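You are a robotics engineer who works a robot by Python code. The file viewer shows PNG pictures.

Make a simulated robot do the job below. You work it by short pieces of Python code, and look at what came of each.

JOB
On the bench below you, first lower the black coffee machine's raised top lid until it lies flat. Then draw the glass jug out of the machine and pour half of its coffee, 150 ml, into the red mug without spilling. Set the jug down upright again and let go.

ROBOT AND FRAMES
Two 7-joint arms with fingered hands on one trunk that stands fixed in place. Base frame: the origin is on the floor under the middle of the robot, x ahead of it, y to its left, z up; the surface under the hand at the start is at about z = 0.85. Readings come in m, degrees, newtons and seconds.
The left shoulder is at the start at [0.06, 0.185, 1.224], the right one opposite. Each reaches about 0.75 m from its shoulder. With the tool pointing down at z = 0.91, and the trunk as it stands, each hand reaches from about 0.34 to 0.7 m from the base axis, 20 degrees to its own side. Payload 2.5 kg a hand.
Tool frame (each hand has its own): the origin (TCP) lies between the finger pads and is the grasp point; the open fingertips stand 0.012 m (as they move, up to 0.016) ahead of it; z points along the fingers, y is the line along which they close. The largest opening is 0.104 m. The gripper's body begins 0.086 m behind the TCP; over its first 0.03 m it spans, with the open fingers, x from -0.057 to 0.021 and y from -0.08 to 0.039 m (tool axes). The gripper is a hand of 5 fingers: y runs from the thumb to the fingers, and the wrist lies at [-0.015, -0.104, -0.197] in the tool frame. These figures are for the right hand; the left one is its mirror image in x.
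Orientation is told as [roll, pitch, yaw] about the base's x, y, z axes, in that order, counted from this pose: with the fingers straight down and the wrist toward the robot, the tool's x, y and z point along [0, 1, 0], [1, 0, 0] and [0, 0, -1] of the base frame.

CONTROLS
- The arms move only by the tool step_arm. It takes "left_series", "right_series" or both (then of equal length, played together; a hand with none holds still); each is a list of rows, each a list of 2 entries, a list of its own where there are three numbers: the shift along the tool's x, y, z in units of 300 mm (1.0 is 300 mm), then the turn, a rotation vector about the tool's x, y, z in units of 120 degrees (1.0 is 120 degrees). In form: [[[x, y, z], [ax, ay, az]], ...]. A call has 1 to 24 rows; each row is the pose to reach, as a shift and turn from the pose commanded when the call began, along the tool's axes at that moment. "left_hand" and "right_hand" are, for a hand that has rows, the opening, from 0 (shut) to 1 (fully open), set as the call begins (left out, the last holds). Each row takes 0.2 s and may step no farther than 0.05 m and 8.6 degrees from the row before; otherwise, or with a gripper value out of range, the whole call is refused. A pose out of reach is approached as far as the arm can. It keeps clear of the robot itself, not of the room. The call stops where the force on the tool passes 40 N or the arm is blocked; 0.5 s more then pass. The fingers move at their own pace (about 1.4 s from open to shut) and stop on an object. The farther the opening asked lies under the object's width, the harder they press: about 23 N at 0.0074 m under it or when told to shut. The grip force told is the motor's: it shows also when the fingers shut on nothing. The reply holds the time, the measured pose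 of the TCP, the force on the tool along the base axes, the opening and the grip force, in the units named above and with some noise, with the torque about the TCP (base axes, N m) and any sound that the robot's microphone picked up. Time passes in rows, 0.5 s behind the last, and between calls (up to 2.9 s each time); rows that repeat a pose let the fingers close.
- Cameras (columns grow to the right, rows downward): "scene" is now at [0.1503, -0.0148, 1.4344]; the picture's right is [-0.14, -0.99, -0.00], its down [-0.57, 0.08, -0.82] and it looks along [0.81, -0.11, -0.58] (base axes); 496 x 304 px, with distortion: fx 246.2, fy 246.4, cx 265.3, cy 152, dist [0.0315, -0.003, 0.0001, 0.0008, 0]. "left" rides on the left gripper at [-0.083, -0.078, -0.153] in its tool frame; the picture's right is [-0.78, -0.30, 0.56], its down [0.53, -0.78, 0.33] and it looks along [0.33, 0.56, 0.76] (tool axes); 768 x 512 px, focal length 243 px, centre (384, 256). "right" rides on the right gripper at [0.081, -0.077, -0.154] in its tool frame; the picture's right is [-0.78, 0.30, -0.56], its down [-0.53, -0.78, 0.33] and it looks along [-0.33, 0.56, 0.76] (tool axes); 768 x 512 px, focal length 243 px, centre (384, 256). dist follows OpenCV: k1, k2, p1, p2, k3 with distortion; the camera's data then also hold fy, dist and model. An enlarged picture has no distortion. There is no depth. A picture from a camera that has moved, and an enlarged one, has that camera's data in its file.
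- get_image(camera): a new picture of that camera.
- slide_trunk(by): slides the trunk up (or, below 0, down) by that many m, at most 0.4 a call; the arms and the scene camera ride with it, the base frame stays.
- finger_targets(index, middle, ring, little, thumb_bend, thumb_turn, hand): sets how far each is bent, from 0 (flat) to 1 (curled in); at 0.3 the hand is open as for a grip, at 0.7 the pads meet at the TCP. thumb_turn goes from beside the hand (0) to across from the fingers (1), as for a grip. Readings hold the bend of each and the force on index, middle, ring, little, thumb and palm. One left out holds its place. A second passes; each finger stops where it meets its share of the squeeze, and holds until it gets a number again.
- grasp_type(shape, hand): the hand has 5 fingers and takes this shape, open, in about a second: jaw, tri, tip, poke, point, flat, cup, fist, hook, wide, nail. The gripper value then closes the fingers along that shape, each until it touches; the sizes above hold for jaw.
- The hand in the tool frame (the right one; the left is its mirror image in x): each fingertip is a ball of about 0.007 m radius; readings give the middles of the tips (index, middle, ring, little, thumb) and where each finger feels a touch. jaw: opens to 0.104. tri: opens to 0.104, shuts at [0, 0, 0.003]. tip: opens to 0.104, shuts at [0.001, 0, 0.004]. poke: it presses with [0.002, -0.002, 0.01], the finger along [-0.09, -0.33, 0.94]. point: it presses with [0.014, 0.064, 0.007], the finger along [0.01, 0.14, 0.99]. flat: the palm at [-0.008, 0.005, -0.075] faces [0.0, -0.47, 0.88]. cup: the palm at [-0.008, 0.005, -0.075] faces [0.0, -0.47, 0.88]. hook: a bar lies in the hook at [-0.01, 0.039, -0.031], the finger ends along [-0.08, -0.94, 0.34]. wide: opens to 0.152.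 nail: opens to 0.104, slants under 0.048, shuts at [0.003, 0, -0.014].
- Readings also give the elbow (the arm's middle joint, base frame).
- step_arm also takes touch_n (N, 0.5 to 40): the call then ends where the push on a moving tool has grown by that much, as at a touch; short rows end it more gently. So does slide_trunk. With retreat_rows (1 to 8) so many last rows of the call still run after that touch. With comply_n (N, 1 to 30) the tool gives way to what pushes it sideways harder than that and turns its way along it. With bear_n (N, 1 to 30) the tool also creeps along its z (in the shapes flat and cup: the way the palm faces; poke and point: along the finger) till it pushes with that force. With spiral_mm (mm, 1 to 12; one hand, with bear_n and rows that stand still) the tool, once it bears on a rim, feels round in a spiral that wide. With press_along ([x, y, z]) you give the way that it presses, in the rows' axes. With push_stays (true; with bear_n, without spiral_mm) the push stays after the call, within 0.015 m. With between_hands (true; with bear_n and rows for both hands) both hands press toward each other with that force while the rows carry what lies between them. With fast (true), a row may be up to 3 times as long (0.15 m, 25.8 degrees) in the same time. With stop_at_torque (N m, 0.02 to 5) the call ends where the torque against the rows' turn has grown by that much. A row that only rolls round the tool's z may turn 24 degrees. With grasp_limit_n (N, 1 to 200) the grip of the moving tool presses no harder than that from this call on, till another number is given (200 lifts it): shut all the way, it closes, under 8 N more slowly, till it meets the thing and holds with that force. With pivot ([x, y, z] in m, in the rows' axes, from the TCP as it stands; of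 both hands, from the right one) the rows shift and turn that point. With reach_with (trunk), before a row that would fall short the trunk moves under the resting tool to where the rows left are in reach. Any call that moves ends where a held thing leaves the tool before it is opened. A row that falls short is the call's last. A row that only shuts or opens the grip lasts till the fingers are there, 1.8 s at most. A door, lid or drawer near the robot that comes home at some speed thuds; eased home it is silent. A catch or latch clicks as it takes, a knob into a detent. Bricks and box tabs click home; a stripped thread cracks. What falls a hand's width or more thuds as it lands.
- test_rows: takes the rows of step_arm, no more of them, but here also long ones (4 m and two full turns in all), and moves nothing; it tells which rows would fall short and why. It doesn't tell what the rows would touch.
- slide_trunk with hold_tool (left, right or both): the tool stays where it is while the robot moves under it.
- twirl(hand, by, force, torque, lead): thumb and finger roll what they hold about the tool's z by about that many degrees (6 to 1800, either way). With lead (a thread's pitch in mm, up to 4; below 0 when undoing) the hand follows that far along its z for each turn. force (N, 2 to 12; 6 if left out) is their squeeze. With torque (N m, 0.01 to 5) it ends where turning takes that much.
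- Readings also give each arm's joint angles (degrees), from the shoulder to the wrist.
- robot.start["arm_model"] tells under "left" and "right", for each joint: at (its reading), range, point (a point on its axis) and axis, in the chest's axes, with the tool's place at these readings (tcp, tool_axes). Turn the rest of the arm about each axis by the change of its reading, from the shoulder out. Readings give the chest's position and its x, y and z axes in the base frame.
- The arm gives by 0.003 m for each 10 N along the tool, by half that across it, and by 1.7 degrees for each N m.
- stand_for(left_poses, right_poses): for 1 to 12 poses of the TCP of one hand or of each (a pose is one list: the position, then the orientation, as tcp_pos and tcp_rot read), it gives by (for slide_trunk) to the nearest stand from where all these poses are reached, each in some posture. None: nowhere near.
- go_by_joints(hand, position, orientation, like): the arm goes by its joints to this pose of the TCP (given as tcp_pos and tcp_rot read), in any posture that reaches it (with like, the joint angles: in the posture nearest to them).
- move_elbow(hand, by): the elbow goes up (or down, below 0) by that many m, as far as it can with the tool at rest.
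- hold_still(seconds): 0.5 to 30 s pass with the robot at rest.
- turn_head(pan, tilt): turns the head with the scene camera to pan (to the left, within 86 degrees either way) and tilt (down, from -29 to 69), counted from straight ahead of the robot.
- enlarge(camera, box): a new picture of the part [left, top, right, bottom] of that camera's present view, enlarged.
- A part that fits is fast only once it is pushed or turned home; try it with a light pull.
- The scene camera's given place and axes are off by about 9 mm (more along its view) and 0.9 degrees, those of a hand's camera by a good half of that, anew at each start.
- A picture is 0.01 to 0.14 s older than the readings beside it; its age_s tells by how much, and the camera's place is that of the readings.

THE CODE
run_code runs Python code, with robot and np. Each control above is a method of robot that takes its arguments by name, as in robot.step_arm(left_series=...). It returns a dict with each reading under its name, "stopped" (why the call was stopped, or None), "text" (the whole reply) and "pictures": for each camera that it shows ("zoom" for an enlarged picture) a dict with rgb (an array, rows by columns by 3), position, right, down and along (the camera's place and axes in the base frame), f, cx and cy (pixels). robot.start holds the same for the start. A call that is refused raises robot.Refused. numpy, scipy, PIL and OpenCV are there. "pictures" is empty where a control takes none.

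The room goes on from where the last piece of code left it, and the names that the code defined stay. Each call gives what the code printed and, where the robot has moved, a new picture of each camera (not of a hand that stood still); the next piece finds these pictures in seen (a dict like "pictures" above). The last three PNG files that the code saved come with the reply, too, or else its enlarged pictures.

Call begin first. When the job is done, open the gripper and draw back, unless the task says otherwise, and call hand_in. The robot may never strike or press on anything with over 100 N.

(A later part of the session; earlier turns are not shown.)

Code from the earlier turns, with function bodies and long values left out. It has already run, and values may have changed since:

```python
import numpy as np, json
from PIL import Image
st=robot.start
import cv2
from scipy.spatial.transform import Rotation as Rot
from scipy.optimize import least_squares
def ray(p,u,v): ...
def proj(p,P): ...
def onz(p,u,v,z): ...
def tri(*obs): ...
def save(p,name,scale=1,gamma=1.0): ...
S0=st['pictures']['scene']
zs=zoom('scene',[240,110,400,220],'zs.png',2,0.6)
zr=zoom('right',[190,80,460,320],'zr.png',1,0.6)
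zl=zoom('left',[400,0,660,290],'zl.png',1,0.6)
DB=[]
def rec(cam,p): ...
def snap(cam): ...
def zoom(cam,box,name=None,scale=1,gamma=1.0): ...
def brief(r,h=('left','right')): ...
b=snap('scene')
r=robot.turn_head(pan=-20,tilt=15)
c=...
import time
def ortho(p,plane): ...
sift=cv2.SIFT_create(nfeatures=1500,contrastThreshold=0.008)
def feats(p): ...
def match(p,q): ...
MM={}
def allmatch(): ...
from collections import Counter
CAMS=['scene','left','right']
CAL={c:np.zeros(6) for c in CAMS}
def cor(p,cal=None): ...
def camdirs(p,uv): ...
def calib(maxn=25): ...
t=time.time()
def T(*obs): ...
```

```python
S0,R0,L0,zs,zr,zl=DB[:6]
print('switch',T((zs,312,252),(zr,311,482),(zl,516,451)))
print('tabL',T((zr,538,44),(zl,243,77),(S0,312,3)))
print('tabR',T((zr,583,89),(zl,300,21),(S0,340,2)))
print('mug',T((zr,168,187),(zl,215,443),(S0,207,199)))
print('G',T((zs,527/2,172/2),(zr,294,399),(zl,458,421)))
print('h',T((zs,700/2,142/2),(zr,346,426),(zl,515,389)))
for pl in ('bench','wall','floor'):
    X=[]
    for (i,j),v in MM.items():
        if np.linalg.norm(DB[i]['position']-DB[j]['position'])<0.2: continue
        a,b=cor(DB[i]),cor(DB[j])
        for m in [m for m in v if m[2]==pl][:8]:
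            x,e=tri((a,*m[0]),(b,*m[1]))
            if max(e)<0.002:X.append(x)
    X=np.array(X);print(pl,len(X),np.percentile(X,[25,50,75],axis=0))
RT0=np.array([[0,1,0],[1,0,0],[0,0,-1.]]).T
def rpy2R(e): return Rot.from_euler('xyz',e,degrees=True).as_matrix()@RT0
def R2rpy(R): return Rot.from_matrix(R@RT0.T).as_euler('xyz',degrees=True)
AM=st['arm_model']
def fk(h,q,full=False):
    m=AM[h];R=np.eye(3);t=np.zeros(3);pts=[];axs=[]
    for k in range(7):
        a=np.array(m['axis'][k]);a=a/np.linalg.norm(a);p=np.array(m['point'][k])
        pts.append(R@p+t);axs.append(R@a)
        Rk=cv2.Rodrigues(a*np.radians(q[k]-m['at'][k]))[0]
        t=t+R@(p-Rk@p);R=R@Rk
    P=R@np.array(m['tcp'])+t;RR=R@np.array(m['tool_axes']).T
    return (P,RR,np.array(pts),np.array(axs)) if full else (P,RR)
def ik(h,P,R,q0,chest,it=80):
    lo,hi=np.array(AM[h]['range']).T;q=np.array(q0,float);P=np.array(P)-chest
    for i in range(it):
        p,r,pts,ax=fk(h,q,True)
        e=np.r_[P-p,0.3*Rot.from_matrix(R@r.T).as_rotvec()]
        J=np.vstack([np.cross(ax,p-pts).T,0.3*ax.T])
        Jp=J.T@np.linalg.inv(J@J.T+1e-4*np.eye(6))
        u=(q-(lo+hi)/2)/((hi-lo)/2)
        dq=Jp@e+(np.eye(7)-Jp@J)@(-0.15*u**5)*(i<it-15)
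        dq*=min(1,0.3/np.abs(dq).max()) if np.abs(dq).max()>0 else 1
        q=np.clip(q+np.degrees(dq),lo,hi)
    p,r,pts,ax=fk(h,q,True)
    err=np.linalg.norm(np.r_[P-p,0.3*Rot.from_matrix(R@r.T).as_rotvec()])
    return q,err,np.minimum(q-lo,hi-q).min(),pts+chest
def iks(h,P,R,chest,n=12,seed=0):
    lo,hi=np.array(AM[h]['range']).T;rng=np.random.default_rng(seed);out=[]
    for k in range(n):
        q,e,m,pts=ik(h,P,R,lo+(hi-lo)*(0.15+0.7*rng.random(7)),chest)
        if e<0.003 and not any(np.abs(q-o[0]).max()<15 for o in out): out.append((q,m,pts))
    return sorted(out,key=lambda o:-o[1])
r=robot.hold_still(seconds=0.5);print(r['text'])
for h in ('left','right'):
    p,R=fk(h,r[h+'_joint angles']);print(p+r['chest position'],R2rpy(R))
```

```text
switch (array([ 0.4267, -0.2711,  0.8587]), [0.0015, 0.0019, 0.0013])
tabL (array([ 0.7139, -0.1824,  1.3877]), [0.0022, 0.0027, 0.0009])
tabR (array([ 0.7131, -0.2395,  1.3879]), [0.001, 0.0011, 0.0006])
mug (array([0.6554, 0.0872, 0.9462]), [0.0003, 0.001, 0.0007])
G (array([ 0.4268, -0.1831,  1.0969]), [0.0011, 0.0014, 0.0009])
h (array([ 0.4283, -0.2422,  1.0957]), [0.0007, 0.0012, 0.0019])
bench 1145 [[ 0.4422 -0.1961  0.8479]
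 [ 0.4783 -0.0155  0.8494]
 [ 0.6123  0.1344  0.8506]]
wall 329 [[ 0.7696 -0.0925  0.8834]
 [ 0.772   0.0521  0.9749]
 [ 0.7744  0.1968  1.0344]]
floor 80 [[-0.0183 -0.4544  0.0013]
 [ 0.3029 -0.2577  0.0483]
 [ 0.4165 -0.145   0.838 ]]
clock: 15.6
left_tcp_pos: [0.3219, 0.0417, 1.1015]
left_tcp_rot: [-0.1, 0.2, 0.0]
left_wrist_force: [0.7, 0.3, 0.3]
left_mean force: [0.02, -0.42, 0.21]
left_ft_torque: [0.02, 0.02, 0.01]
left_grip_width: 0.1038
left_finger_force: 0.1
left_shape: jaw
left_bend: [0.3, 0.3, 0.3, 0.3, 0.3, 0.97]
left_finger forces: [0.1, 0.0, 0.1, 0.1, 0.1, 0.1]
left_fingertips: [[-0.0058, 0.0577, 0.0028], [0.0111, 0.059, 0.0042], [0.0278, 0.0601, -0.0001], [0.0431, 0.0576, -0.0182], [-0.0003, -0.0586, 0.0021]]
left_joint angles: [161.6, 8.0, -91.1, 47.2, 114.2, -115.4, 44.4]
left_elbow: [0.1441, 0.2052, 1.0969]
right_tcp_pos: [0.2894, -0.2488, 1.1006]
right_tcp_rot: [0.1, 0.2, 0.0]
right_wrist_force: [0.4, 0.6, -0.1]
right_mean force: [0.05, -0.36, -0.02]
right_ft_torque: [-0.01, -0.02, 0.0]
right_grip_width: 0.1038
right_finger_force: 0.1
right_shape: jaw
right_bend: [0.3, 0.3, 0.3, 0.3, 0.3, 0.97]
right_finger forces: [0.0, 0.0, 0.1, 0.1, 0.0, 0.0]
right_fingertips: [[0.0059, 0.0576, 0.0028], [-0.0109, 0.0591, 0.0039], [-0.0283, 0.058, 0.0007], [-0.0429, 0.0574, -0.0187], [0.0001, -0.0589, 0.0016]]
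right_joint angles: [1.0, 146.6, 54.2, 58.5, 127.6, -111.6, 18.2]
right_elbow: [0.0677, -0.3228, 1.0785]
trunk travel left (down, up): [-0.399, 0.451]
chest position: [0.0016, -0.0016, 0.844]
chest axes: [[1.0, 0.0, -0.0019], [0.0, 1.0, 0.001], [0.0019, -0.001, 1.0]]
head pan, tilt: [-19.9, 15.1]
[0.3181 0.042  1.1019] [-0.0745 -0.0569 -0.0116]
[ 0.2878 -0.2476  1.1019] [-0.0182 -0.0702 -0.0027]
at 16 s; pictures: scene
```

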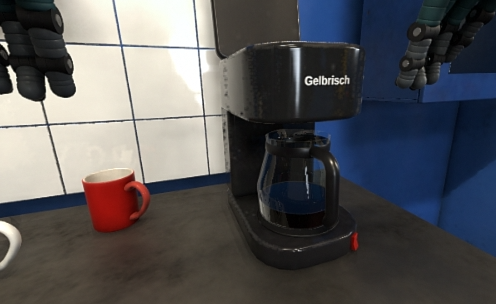

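```python
LAST={}
def upd(r):
    LAST.update({k:v for k,v in r.items() if k!='pictures'});return r
def pose(h): return np.array(LAST[h+'_tcp_pos']),rpy2R(LAST[h+'_tcp_rot'])
def state():
    p,R=None,None
    return upd(robot.hold_still(seconds=0.5))
def mkrows(P0,R0_,poses):
    return [[list(map(float,R0_.T@(np.array(P)-P0)/0.3)),list(map(float,np.degrees(Rot.from_matrix(R0_.T@R).as_rotvec())/120))] for P,R in poses]
def interp(P0,R0_,P1,R1,ds=0.03,da=6):
    rv=Rot.from_matrix(R1@R0_.T).as_rotvec()
    n=max(1,int(np.ceil(max(np.linalg.norm(np.array(P1)-P0)/ds,np.degrees(np.linalg.norm(rv))/da))))
    return [(P0+(np.array(P1)-P0)*k/n,Rot.from_rotvec(rv*k/n).as_matrix()@R0_) for k in range(1,n+1)]
def test(h,poses):
    P0,R0_=pose(h)
    r=robot.test_rows(**{h+'_series':mkrows(P0,R0_,poses)});return r['text']
def play(h,poses,grip=None,**kw):
    r=None
    for i in range(0,len(poses),24):
        P0,R0_=pose(h) if i==0 else poses[i-1]
        a={h+'_series':mkrows(P0,R0_,poses[i:i+24])}
        if grip is not None and i==0:a[h+'_hand']=grip
        r=upd(robot.step_arm(**a,**kw))
        if r['stopped']:break
    return r
def move(h,P,R=None,ds=0.03,da=6,**kw):
    P0,R0_=pose(h)
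    if R is None:R=R0_
    R=np.array(R,float)
    if R.shape==(3,):R=rpy2R(R)
    r=play(h,interp(P0,R0_,np.array(P,float),R,ds,da),**kw)
    return r
def Rz(a): return Rot.from_euler('z',a,degrees=True).as_matrix()
def Ry(a): return Rot.from_euler('y',a,degrees=True).as_matrix()
def Rx(a): return Rot.from_euler('x',a,degrees=True).as_matrix()
def frame(z,y):
    z=np.array(z,float);z/=np.linalg.norm(z);y=np.array(y,float);y-=z*(y@z);y/=np.linalg.norm(y);return np.stack([np.cross(y,z),y,z],1)
r=upd(robot.slide_trunk(by=0.36));brief(r)
chest=np.array(r['chest position'])
for P,R in [((0.47,0.03,0.96),frame([0.34,-0.94,0],[1,0,0])),((0.45,0.0,0.96),frame([0,-1,0],[1,0,0])),((0.6,0.03,1.25),frame([0,-1,0],[1,0,0])),((0.55,0.03,1.25),frame([0.34,-0.94,0],[1,0,0]))]:
    print(P,R2rpy(R))
    print(test('left',[(np.array(P),R)]))
    for q,m,pts in iks('left',P,R,chest,6): print('  ',q.round(0),round(m),pts[3],pts[5])
```

```text
t 20.4 stopped None
left pos [0.3216, 0.0406, 1.461] rot [0.0, 0.2, 0.0] F [0.3, -0.4, 0.4] T [0.01, -0.02, -0.01] w 0.1038 ff [0.0, 0.0, 0.0, 0.0, 0.1, 0.0] q [161.8, 8.0, -91.5, 47.5, 114.7, -115.2, 44.5] elb [0.1461, 0.2033, 1.4582]
right pos [0.2914, -0.2491, 1.4601] rot [0.1, 0.3, 0.0] F [-1.4, -0.3, 0.3] T [0.01, 0.01, -0.03] w 0.1038 ff [0.0, 0.0, 0.0, 0.0, 0.0, 0.1] q [1.2, 146.5, 54.1, 58.9, 127.7, -111.5, 18.4] elb [0.0657, -0.3213, 1.4378]
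(0.47, 0.03, 0.96) [-90.       0.      19.8852]
every row is in reach
left fingertips at the last pose, as now bent (base frame): [[0.525, 0.047, 0.967], [0.526, 0.047, 0.95], [0.526, 0.051, 0.933], [0.517, 0.068, 0.917], [0.415, 0.008, 0.96]]
   [  2.  30. -30. 103.  15.   1. 102.] 41 [0.086  0.3109 0.9663] [0.3047 0.18   0.9449]
   [ 30.  48. -73. 104. 100.  30.  39.] 40 [0.1638 0.3719 1.0383] [0.3047 0.18   0.9449]
   [  -2.   22.  -21.  103.  -89.    9. -162.] 10 [0.069  0.2791 0.9509] [0.3047 0.18   0.9449]
(0.45, 0.0, 0.96) [-90.   0.   0.]
every row is in reach
left fingertips at the last pose, as now bent (base frame): [[0.507, -0.003, 0.967], [0.509, -0.004, 0.95], [0.51, 0.0, 0.933], [0.507, 0.019, 0.918], [0.391, -0.002, 0.96]]
   [ 29.  45. -64.  94.  26.  18. 111.] 50 [0.1689 0.3613 1.0302] [0.3455 0.1973 0.9449]
   [ 45.  47. -86.  95.  58.  26.  88.] 49 [0.2004 0.3701 1.0653] [0.3455 0.1973 0.9449]
   [   2.   10.   -7.   94.  -85.   45. -172.] 0 [0.0919 0.2295 0.9394] [0.3456 0.1973 0.9449]
(0.6, 0.03, 1.25) [-90.   0.   0.]
every row is in reach
left fingertips at the last pose, as now bent (base frame): [[0.657, 0.028, 1.257], [0.658, 0.027, 1.24], [0.659, 0.031, 1.223], [0.656, 0.05, 1.208], [0.54, 0.029, 1.251]]
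   [  59.   19.  -17.   76.  -96.   53. -128.] 42 [0.2902 0.2677 1.088 ] [0.4956 0.2273 1.235 ]
   [ 113.   38. -122.   76.   49.   25.  151.] 21 [0.2699 0.3385 1.2809] [0.4956 0.2273 1.2349]
   [-60. 147.  42.  76.  68.  33. 141.] 0 [0.269  0.321  1.3105] [0.4954 0.2291 1.2348]
(0.55, 0.03, 1.25) [-90.       0.      19.8852]
every row is in reach
left fingertips at the last pose, as now bent (base frame): [[0.604, 0.048, 1.257], [0.606, 0.047, 1.24], [0.605, 0.051, 1.223], [0.596, 0.068, 1.208], [0.494, 0.009, 1.25]]
   [  44.   20.  -17.  112. -141.   55.  -85.] 23 [0.2533 0.2719 1.0358] [0.3847 0.18   1.235 ]
   [ 127.   45. -131.  112.  159.   29.   45.] 5 [0.2286 0.3656 1.3159] [0.3847 0.18   1.2349]
at 20 s; pictures: scene, right, left
```

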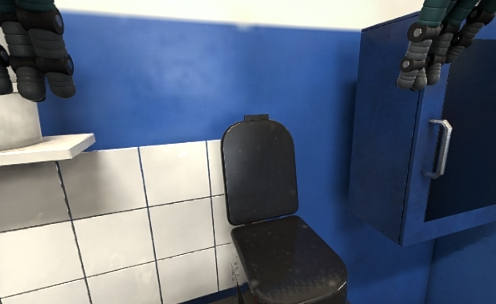

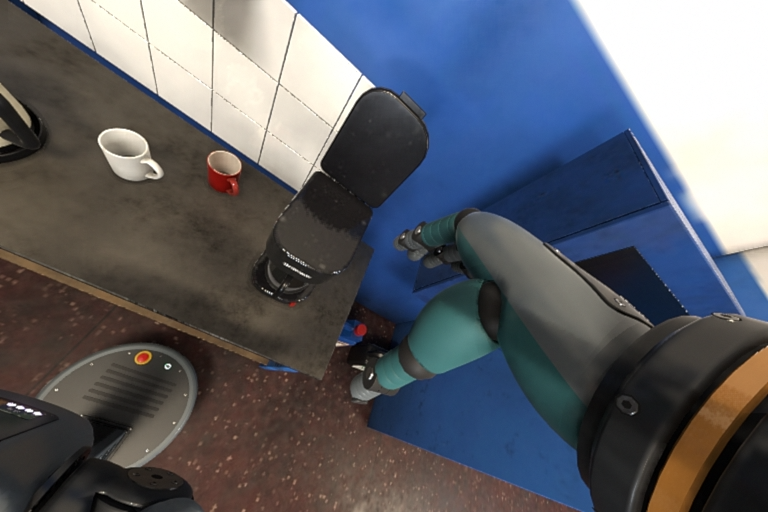

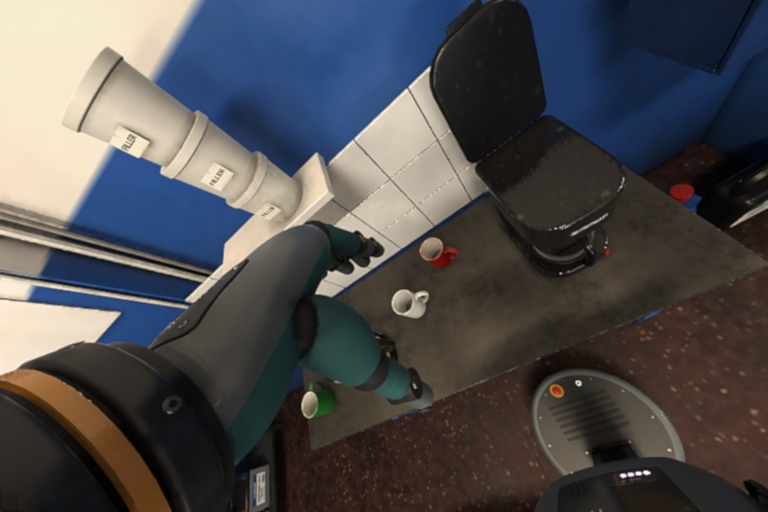

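```python
for c in CAMS: rec(c,seen[c])
print('shelf',T((DB[-3],72,151),(DB[-2],333,198)),T((DB[-3],94,134),(DB[-2],318,153)))
RL=frame([0.34,-0.94,0],[1,0,0])
r=move('left',(0.5,0.04,1.27),RL);brief(r,'left')
a=snap('left')
```

```text
shelf (array([0.6121, 0.1193, 1.3628]), [0.0024, 0.0024]) (array([0.776 , 0.1288, 1.3607]), [0.0005, 0.0005])
t 24.6 stopped None
left pos [0.4992, 0.0423, 1.2703] rot [-90.0, -0.3, 20.0] F [0.0, -0.1, -0.1] T [0.03, 0.0, 0.02] w 0.1038 ff [0.0, 0.0, 0.0, 0.1, 0.0, 0.1] q [95.5, 61.1, -83.9, 125.5, 19.6, -32.8, 166.5] elb [0.2046, 0.4151, 1.2202]
at 25 s; pictures: scene, left
```

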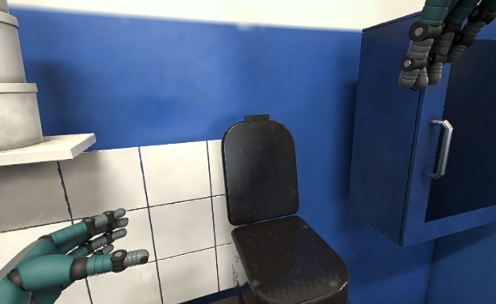

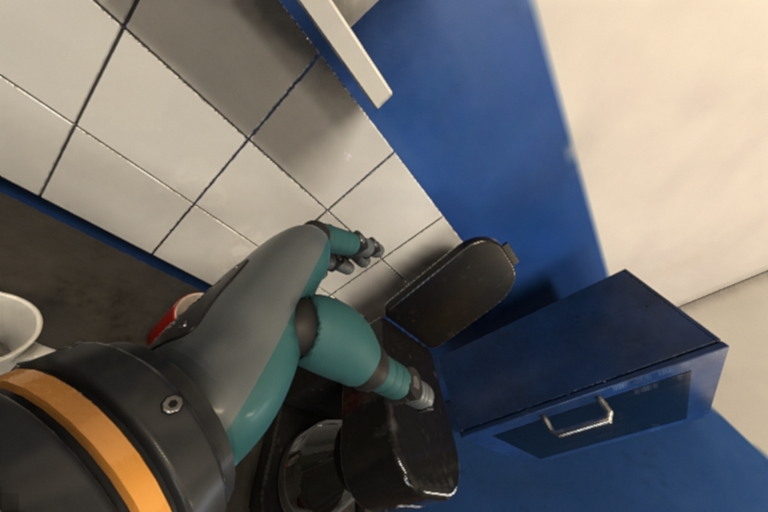

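```python
def look(cam,P,size,name=None,gamma=0.6,out=(900,700),up=(0,0,1),raw=None):
    """enlarge around 3D point P (size = metres across) and re-render upright; returns corrected virtual camera"""
    P=np.array(P,float)
    base=cor(raw if raw is not None else rec(cam,robot.get_image(camera=cam)['pictures'][cam]))
    a=P-base['position'];D=np.linalg.norm(a);a/=D
    rt=np.cross(a,up);rt/=np.linalg.norm(rt);dn=np.cross(a,rt)
    f=out[0]*D/size
    if raw is None:
        H,W=base['rgb'].shape[:2]
        ring=[P+0.5*size*(np.cos(t)*rt+np.sin(t)*dn*out[1]/out[0]) for t in np.linspace(0,6.28,16)]
        uv=proj(base,np.array(ring));lo=np.clip(uv.min(0),0,[W,H]);hi=np.clip(uv.max(0),0,[W,H])
        z=cor(zoom(cam,[int(lo[0]),int(lo[1]),int(hi[0]),int(hi[1])]))
    else: z=base
    U,V=np.meshgrid(np.arange(out[0]),np.arange(out[1]))
    d=a+((U-out[0]/2)/f)[...,None]*rt+((V-out[1]/2)/f)[...,None]*dn
    uv=proj(z,z['position']+d.reshape(-1,3)).reshape(out[1],out[0],2).astype(np.float32)
    im=cv2.remap(z['rgb'],uv[...,0],uv[...,1],cv2.INTER_CUBIC)
    v=dict(rgb=im,position=z['position'],right=rt,down=dn,along=a,f=f,cx=out[0]/2,cy=out[1]/2)
    if name: save(v,name,1,gamma)
    return v
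def draw(v,curves,name,gamma=0.6):
    im=np.ascontiguousarray((255*(v['rgb']/255.)**gamma).astype(np.uint8))
    cols=[(255,0,0),(0,255,0),(0,255,255),(255,255,0),(255,0,255)]
    for k,c in enumerate(curves):
        uv=proj(v,np.array(c))
        if len(uv)==1: cv2.circle(im,tuple(int(round(x)) for x in uv[0]),3,cols[k%5],1)
        else: cv2.polylines(im,[np.round(uv*8).astype(np.int32)],False,cols[k%5],1,cv2.LINE_AA,3)
    Image.fromarray(im).save(name)
r=move('left',(0.6,-0.02,1.2),frame([0,-1,0],[1,0,0]));brief(r,'left')
vl1=look('left',(0.69,-0.21,1.29),0.36,'a.png')
vs1=look('scene',(0.70,-0.21,1.36),0.2,'b.png')
vr1=look('right',(0.70,-0.21,1.36),0.2,'c.png')
```

```text
t 26.2 stopped None
left pos [0.6002, -0.0228, 1.2009] rot [-90.0, 0.3, -0.2] F [-0.6, 0.2, 0.4] T [0.02, 0.0, -0.01] w 0.1038 ff [0.0, 0.1, 0.0, 0.1, 0.0, 0.0] q [93.0, 36.2, -98.8, 78.2, 32.2, 13.2, 151.1] elb [0.292, 0.3306, 1.215]
at 26 s; pictures: scene, left, a.png, b.png, c.png
```

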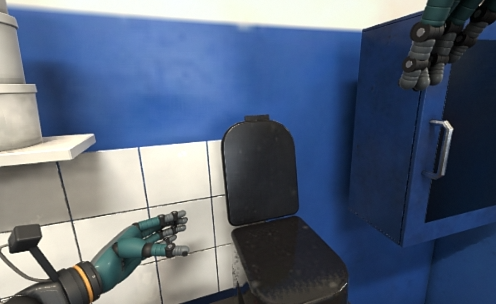

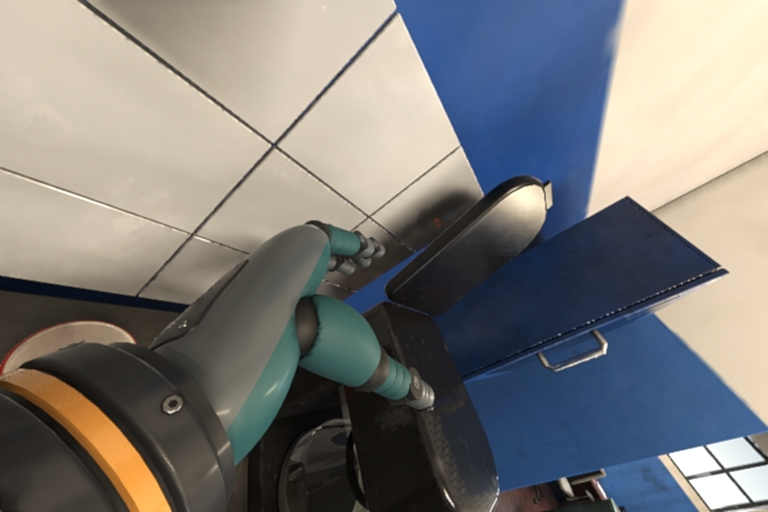

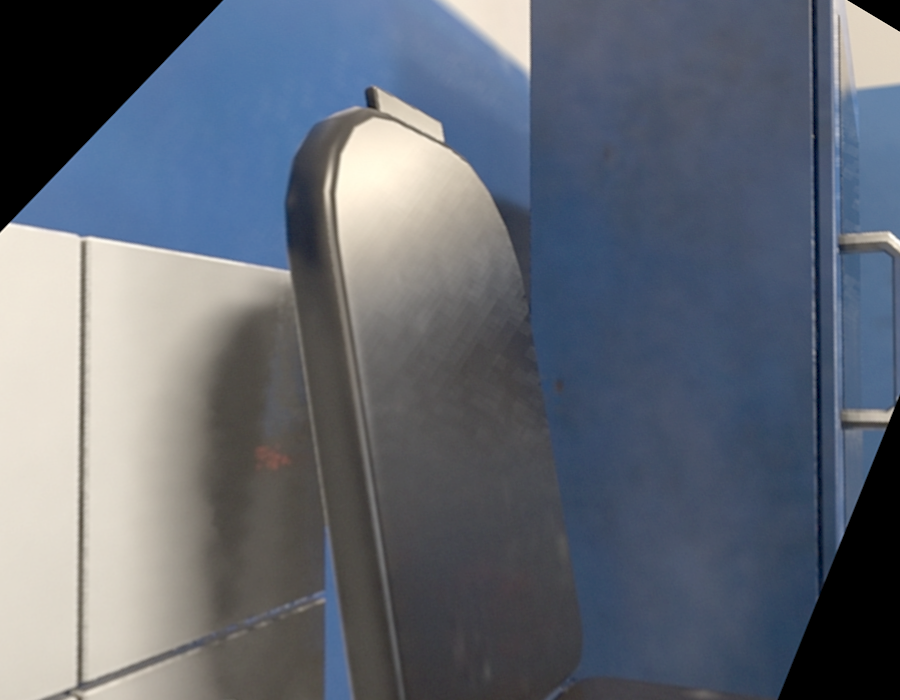

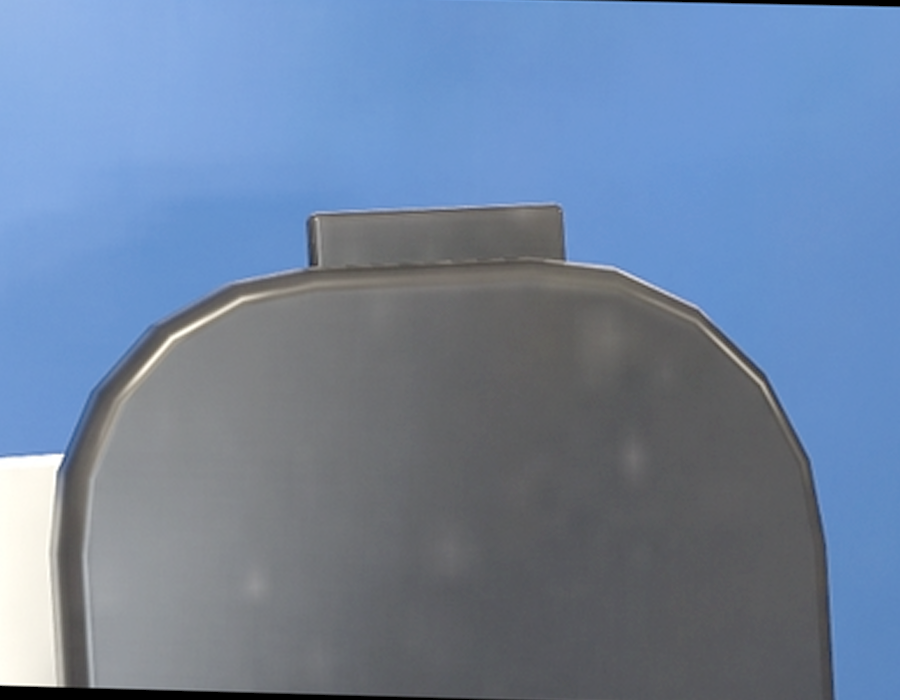

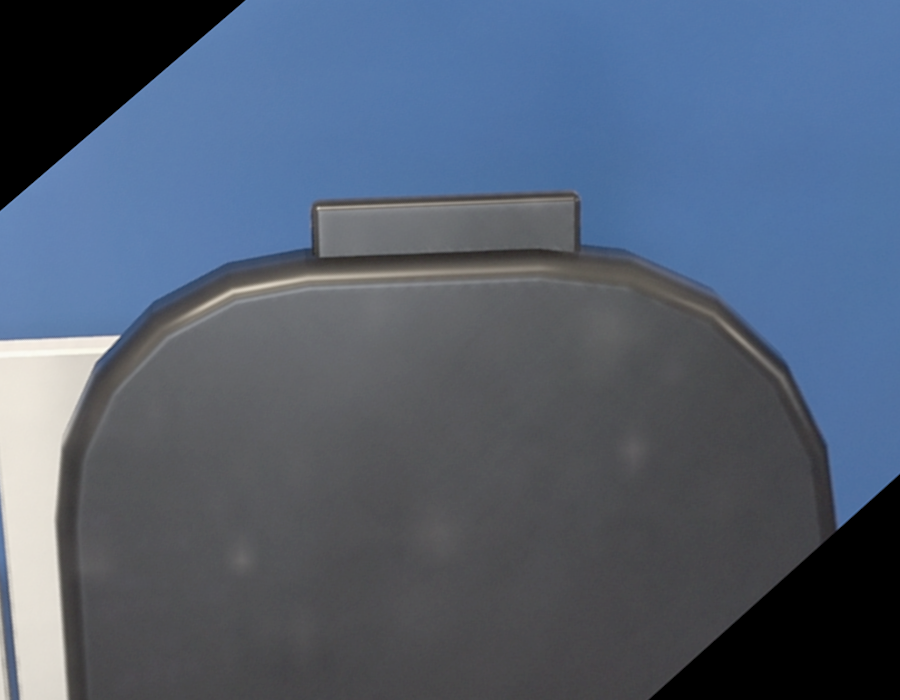

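```python
print('tabL',tri((vl1,375,88),(vs1,316,216),(vr1,317,207)))
print('tabR',tri((vl1,442,124),(vs1,560,207),(vr1,576,197)))
print('tabLb',tri((vl1,380,110),(vs1,319,266),(vr1,319,257)))
print('corner',tri((vl1,340,154),(vs1,172,335),(vr1,167,322)))
vl2=look('left',(0.66,-0.19,1.16),0.2,'a.png')
vs2=look('scene',(0.55,-0.21,1.15),0.3,'b.png')
vr2=look('right',(0.55,-0.21,1.15),0.3,'c.png')
```

```text
tabL (array([ 0.7092, -0.1819,  1.3906]), [0.0005, 0.0007, 0.0011])
tabR (array([ 0.7082, -0.239 ,  1.3907]), [0.0011, 0.0007, 0.0016])
tabLb (array([ 0.7062, -0.1816,  1.3805]), [0.0008, 0.0013, 0.0005])
corner (array([ 0.7075, -0.1495,  1.363 ]), [0.0056, 0.0024, 0.0033])
at 26 s; pictures: a.png, b.png, c.png
```

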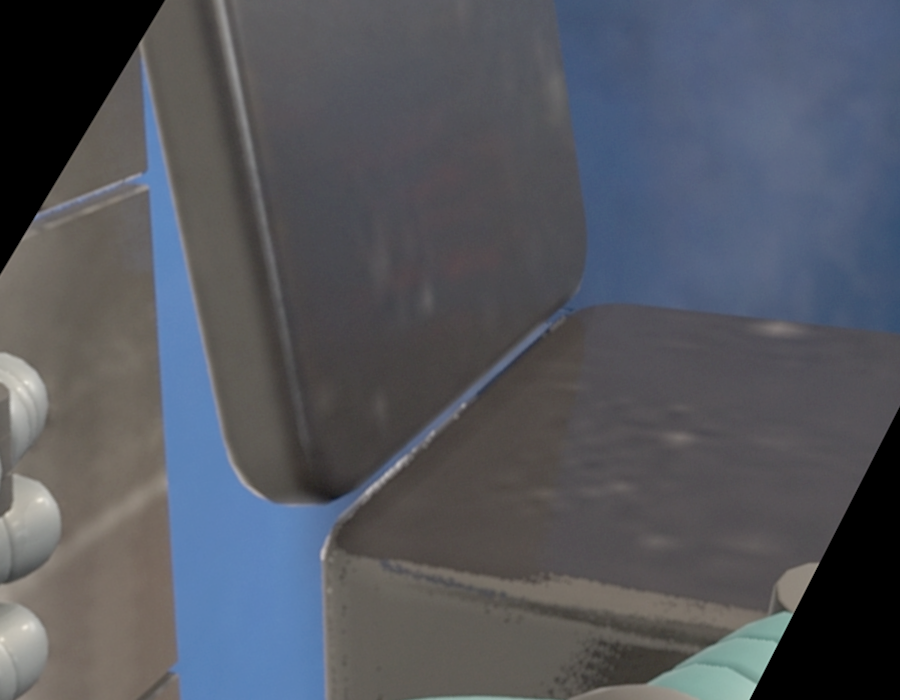

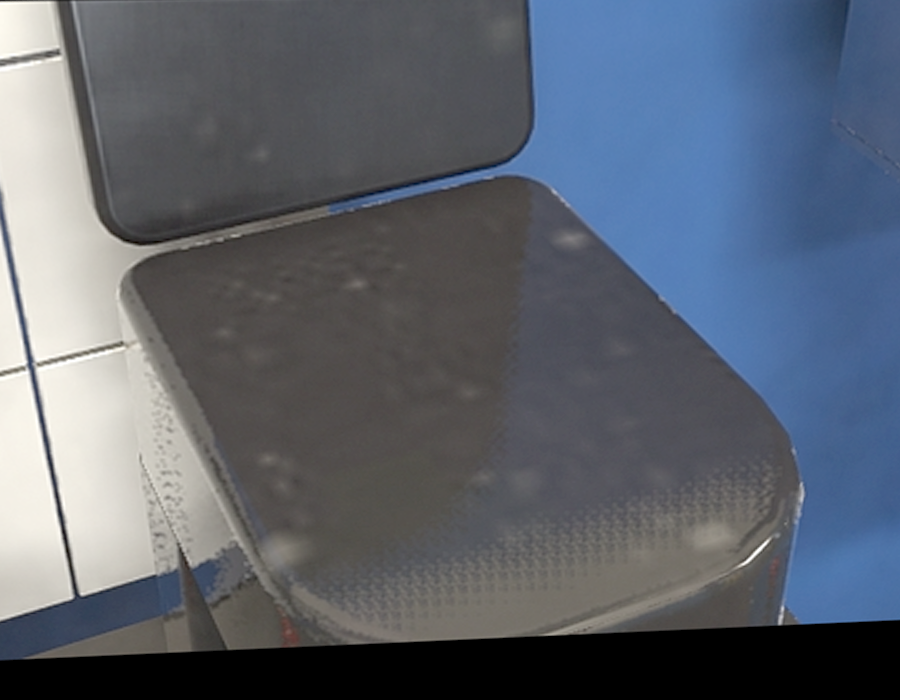

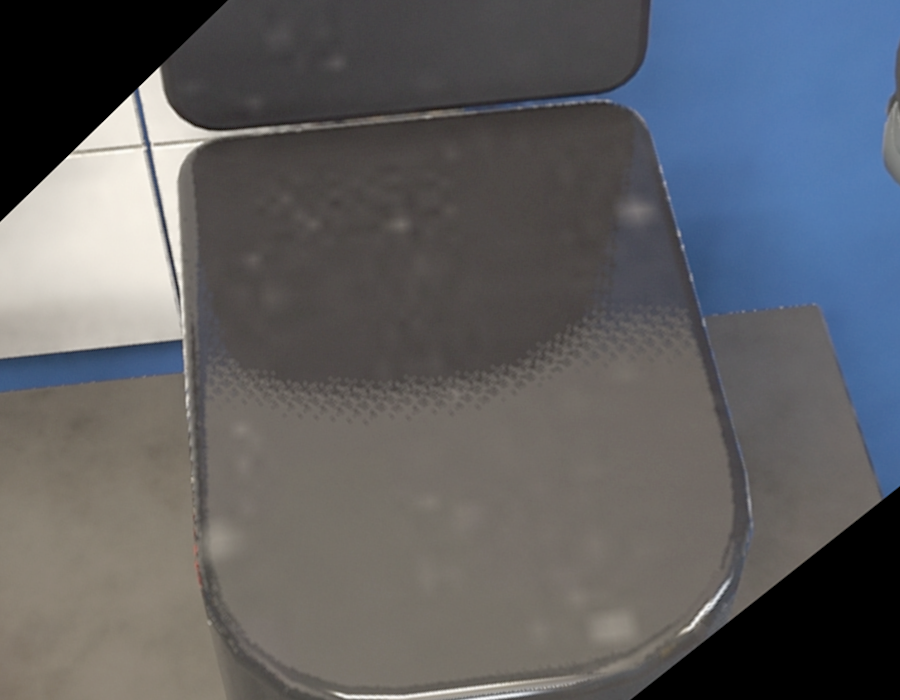

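```python
print('top spot',tri((vl2,776,328),(vs2,571,239),(vr2,635,210)))
print('top spot2',tri((vl2,680,437),(vs2,358,284),(vr2,400,225)))
print('top spot3',tri((vs2,712,536),(vr2,611,627)))
print('lid spot',tri((vl2,427,298),(vs2,261,154),(vr2,335,62)))
print('lid spot',tri((vl2,379,265),(vs2,209,127),(vr2,278,36)))
print('lid spot up',tri((vs1,255,584),(vr1,242,557)),tri((vs1,632,457),(vr1,633,452)))
for u,v in [(220,140),(590,103),(340,693),(560,680),(195,200),(200,500),(690,270),(745,480)]: print(onz(vr2,u,v,1.148))
r=move('left',(0.47,0.02,1.15),frame([0,-1,0],[1,0,0]));brief(r,'left')
r=move('left',(0.45,-0.0,0.93),frame([0,-1,0],[1,0,0]),touch_n=8);brief(r,'left')
vl3=look('left',(0.46,-0.21,0.96),0.26,'a.png')
```

```text
top spot (array([ 0.606 , -0.2849,  1.1433]), [0.0008, 0.001, 0.0017])
top spot2 (array([ 0.6102, -0.2003,  1.1433]), [0.0008, 0.0007, 0.0015])
top spot3 (array([ 0.4452, -0.2463,  1.1416]), [0.0012, 0.0012])
lid spot (array([ 0.6635, -0.1837,  1.1739]), [0.0007, 0.0009, 0.0016])
lid spot (array([ 0.6663, -0.165 ,  1.1867]), [0.0012, 0.001, 0.0016])
lid spot up (array([ 0.6929, -0.1625,  1.3125]), [0.0007, 0.0007]) (array([ 0.6954, -0.2516,  1.3341]), [0.0004, 0.0004])
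[ 0.6576 -0.1388  1.148 ]
[ 0.6585 -0.2772  1.148 ]
[ 0.4324 -0.1621  1.148 ]
[ 0.4281 -0.2265  1.148 ]
[ 0.6294 -0.1284  1.148 ]
[ 0.5037 -0.1246  1.148 ]
[ 0.5747 -0.2972  1.148 ]
[ 0.4885 -0.2962  1.148 ]
t 27.7 stopped None
left pos [0.4671, 0.0202, 1.1481] rot [-90.1, 0.0, 0.0] F [0.2, 0.3, 0.3] T [0.0, 0.01, -0.03] w 0.1038 ff [0.1, 0.0, 0.0, 0.0, 0.1, 0.0] q [59.9, 60.3, -70.0, 116.2, 30.1, -0.3, 134.0] elb [0.1925, 0.41, 1.1368]
t 36.8 stopped None
left pos [0.4525, 0.0023, 0.9308] rot [-90.1, 0.0, -0.1] F [0.3, 0.9, 0.0] T [0.0, 0.02, 0.01] w 0.1038 ff [0.0, 0.0, 0.0, 0.0, 0.0, 0.0] q [27.4, 41.2, -63.8, 87.2, 20.2, 23.0, 113.9] elb [0.1672, 0.35, 1.0197]
at 37 s; pictures: scene, left, a.png
```

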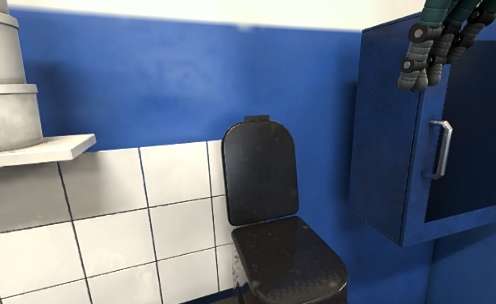

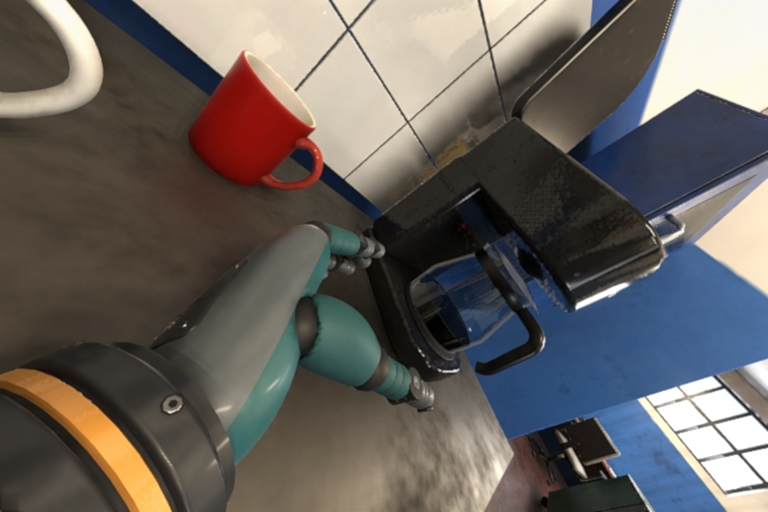

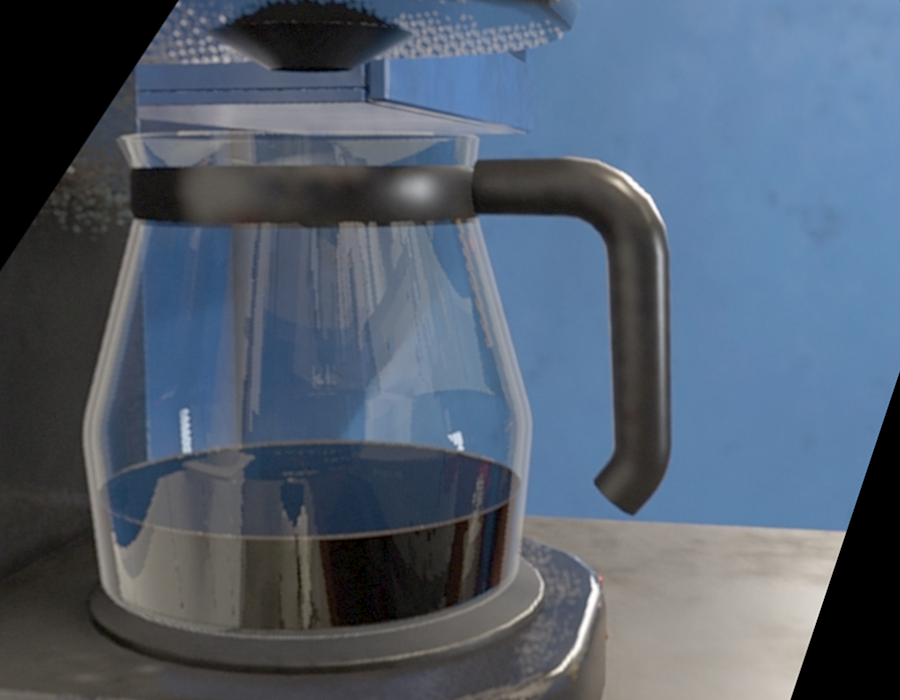

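```python
vm1=look('left',(0.655,0.087,0.9),0.18,'b.png')
r=move('left',(0.51,-0.02,0.93),frame([0,-1,0],[1,0,0]),touch_n=8);brief(r,'left')
vl4=look('left',(0.47,-0.21,0.96),0.26,'a.png')
upd(robot.turn_head(pan=-12,tilt=42))
vs3=look('scene',(0.46,-0.21,0.94),0.26,'c.png')
```

```text
t 39.7 stopped None
left pos [0.5103, -0.0209, 0.9297] rot [-89.7, -0.1, 0.3] F [0.1, 0.2, 0.4] T [-0.02, 0.01, 0.01] w 0.1038 ff [0.0, 0.0, 0.0, 0.0, 0.0, 0.0] q [38.1, 32.3, -69.3, 72.5, 18.9, 25.0, 119.5] elb [0.211, 0.3135, 1.0256]
at 41 s; pictures: scene, left, b.png, a.png, c.png
```

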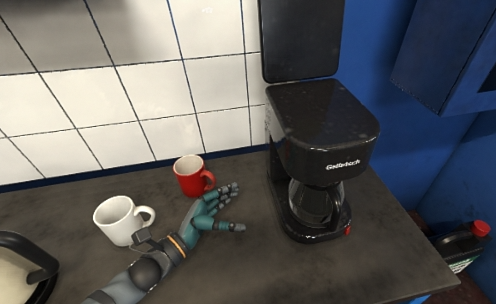

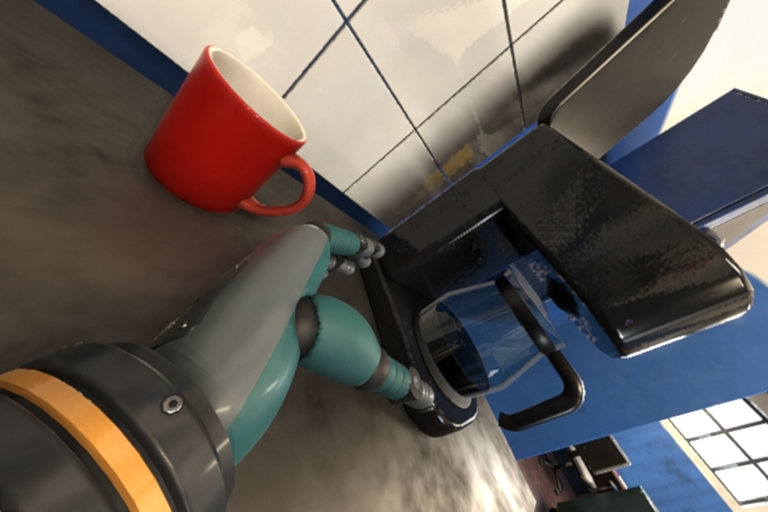

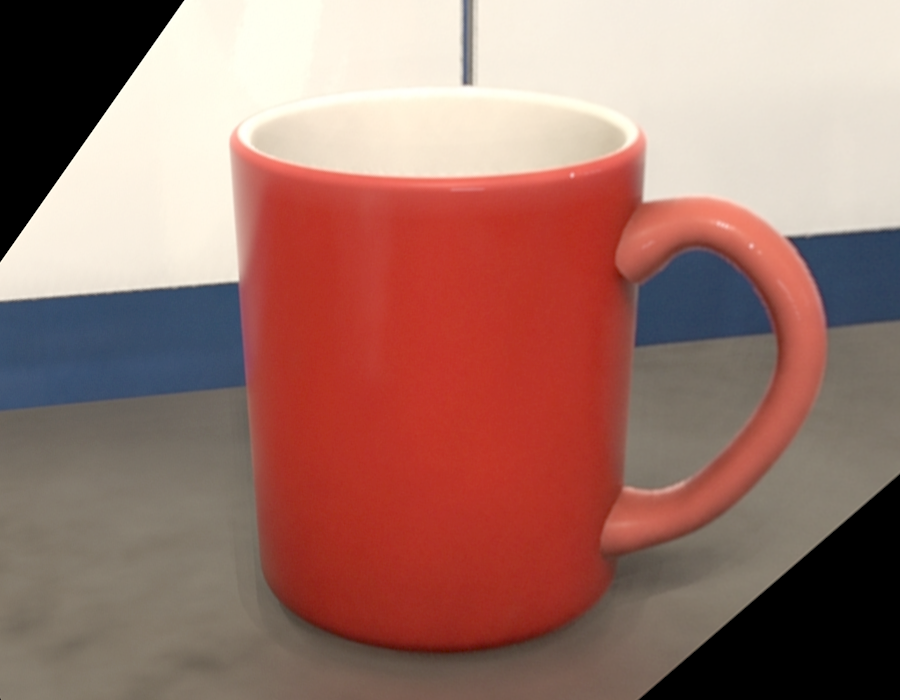

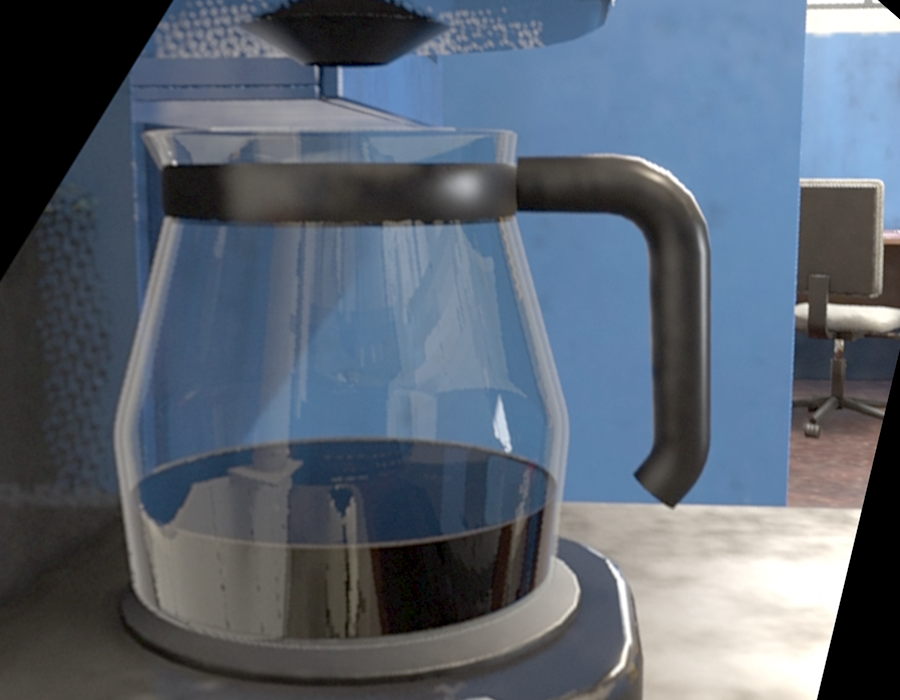

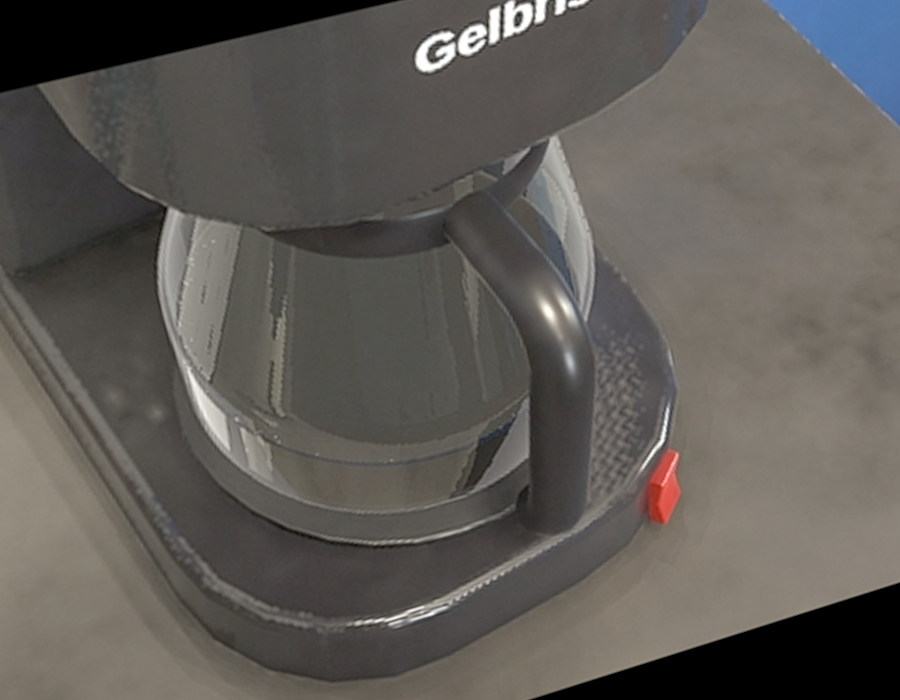

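```python
r=move('left',(0.45,0.02,0.96),frame([0,-1,0],[1,0,0]));r=move('left',(0.45,0.05,1.15),frame([0,-1,0],[1,0,0]));brief(r,'left')
snap('left');snap('scene')
vm2=look('scene',(0.655,0.087,0.91),0.18,'b.png')
def onplane(v,u,w,n,c):
    o,d=ray(v,u,w);n=np.array(n,float);return o+d*(c-o@n)/(d@n)
# handle
print('handle bottom',tri((vl4,680,490),(vl3,640,495),(vs3,556,522)))
print('handle root',tri((vl4,518,183),(vl3,475,186),(vs3,470,216)))
for nm,u,w in [('spout',142,133),('rim back',516,133),('band top L',163,168),('band bot L',163,214),('band top R',518,165),('neckL',166,218),('neckR',514,218),('bulgeL',115,440),('bulgeR',568,425),('botL',132,585),('botR',557,565),('h top',600,155),('h under',600,213),('h in top',650,255),('h out top',710,250),('h in bot',656,440),('h out bot',710,450),('h tip in',634,474),('h tip',672,508),('cone',345,66),('liqL',131,492),('liqR',557,488),('head under',612,10)]:
    print(nm,onplane(vl4,u,w,[0,1,0],-0.211))
print([ (i,p['cam'],p['position'].round(2),p['f']) for i,p in enumerate(DB) if p['cam']=='scene'])
```

```text
t 43.9 stopped None
left pos [0.4522, 0.0512, 1.1481] rot [-90.2, 0.1, -0.2] F [-0.1, 0.4, -0.3] T [0.0, -0.03, 0.01] w 0.1038 ff [0.0, 0.0, 0.0, 0.1, 0.1, 0.1] q [60.8, 68.6, -72.5, 119.2, 31.1, 5.3, 135.1] elb [0.1622, 0.4304, 1.1543]
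handle bottom (array([ 0.4043, -0.2104,  0.9201]), [0.001, 0.0006, 0.0007])
handle root (array([ 0.4515, -0.2102,  1.0073]), [0.0009, 0.0013, 0.0007])
spout [ 0.5596 -0.211   1.022 ]
rim back [ 0.4515 -0.211   1.0217]
band top L [ 0.5537 -0.211   1.012 ]
band bot L [ 0.5542 -0.211   0.9987]
band top R [ 0.4508 -0.211   1.0128]
neckL [ 0.5533 -0.211   0.9976]
neckR [ 0.4519 -0.211   0.998 ]
bulgeL [ 0.5714 -0.211   0.931 ]
bulgeR [ 0.4358 -0.211   0.9384]
botL [ 0.568  -0.211   0.8857]
botR [ 0.4384 -0.211   0.8962]
h top [ 0.4279 -0.211   1.0156]
h under [ 0.4277 -0.211   0.9995]
h in top [ 0.4134 -0.211   0.9877]
h out top [ 0.3968 -0.211   0.9893]
h in bot [ 0.4105 -0.211   0.9345]
h out bot [ 0.3951 -0.211   0.9319]
h tip in [ 0.4165 -0.211   0.9243]
h tip [ 0.4054 -0.211   0.9144]
cone [ 0.4999 -0.211   1.0405]
liqL [ 0.5671 -0.211   0.915 ]
liqR [ 0.4387 -0.211   0.9195]
head under [ 0.4254 -0.211   1.0549]
[(0, 'scene', array([ 0.15, -0.01,  1.43]), 246.2), (3, 'scene', array([ 0.14, -0.02,  1.41]), 685.0), (6, 'scene', array([ 0.14, -0.02,  1.41]), 246.2), (7, 'scene', array([ 0.14, -0.02,  1.41]), 377.9), (8, 'scene', array([ 0.14, -0.02,  1.41]), 378.5), (9, 'scene', array([ 0.15, -0.04,  1.25]), 246.2), (12, 'scene', array([ 0.15, -0.04,  1.25]), 504.7), (13, 'scene', array([ 0.15, -0.04,  1.25]), 504.2), (16, 'scene', array([ 0.11, -0.09,  1.27]), 246.2), (17, 'scene', array([ 0.15, -0.02,  1.3 ]), 246.2), (18, 'scene', array([ 0.15, -0.04,  1.09]), 246.2), (21, 'scene', array([ 0.15, -0.04,  1.09]), 444.8), (22, 'scene', array([ 0.15, -0.04,  1.09]), 473.3), (23, 'scene', array([ 0.15, -0.04,  1.09]), 399.4), (27, 'scene', array([0.15, 0.02, 1.07]), 246.2), (28, 'scene', array([0.15, 0.02, 1.07]), 379.3), (29, 'scene', array([0.15, 0.02, 1.07]), 379.3), (30,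 'scene', array([0.15, 0.02, 1.07]), 436.5), (31, 'scene', array([ 0.15, -0.04,  1.45]), 246.2), (37, 'scene', array([ 0.15, -0.04,  1.45]), 246.2), (38, 'scene', array([ 0.15, -0.04,  1.45]), 1107.4), (43, 'scene', array([ 0.15, -0.04,  1.45]), 246.2), (44, 'scene', array([ 0.15, -0.04,  1.45]), 651.6), (53, 'scene', array([ 0.14, -0.02,  1.41]), 246.2), (54, 'scene', array([ 0.14, -0.02,  1.41]), 812.8), (56, 'scene', array([ 0.14, -0.02,  1.41]), 246.2), (57, 'scene', array([ 0.14, -0.02,  1.41]), 246.2), (58, 'scene', array([ 0.14, -0.02,  1.41]), 1421.6)]
at 44 s; pictures: scene, left, b.png
```

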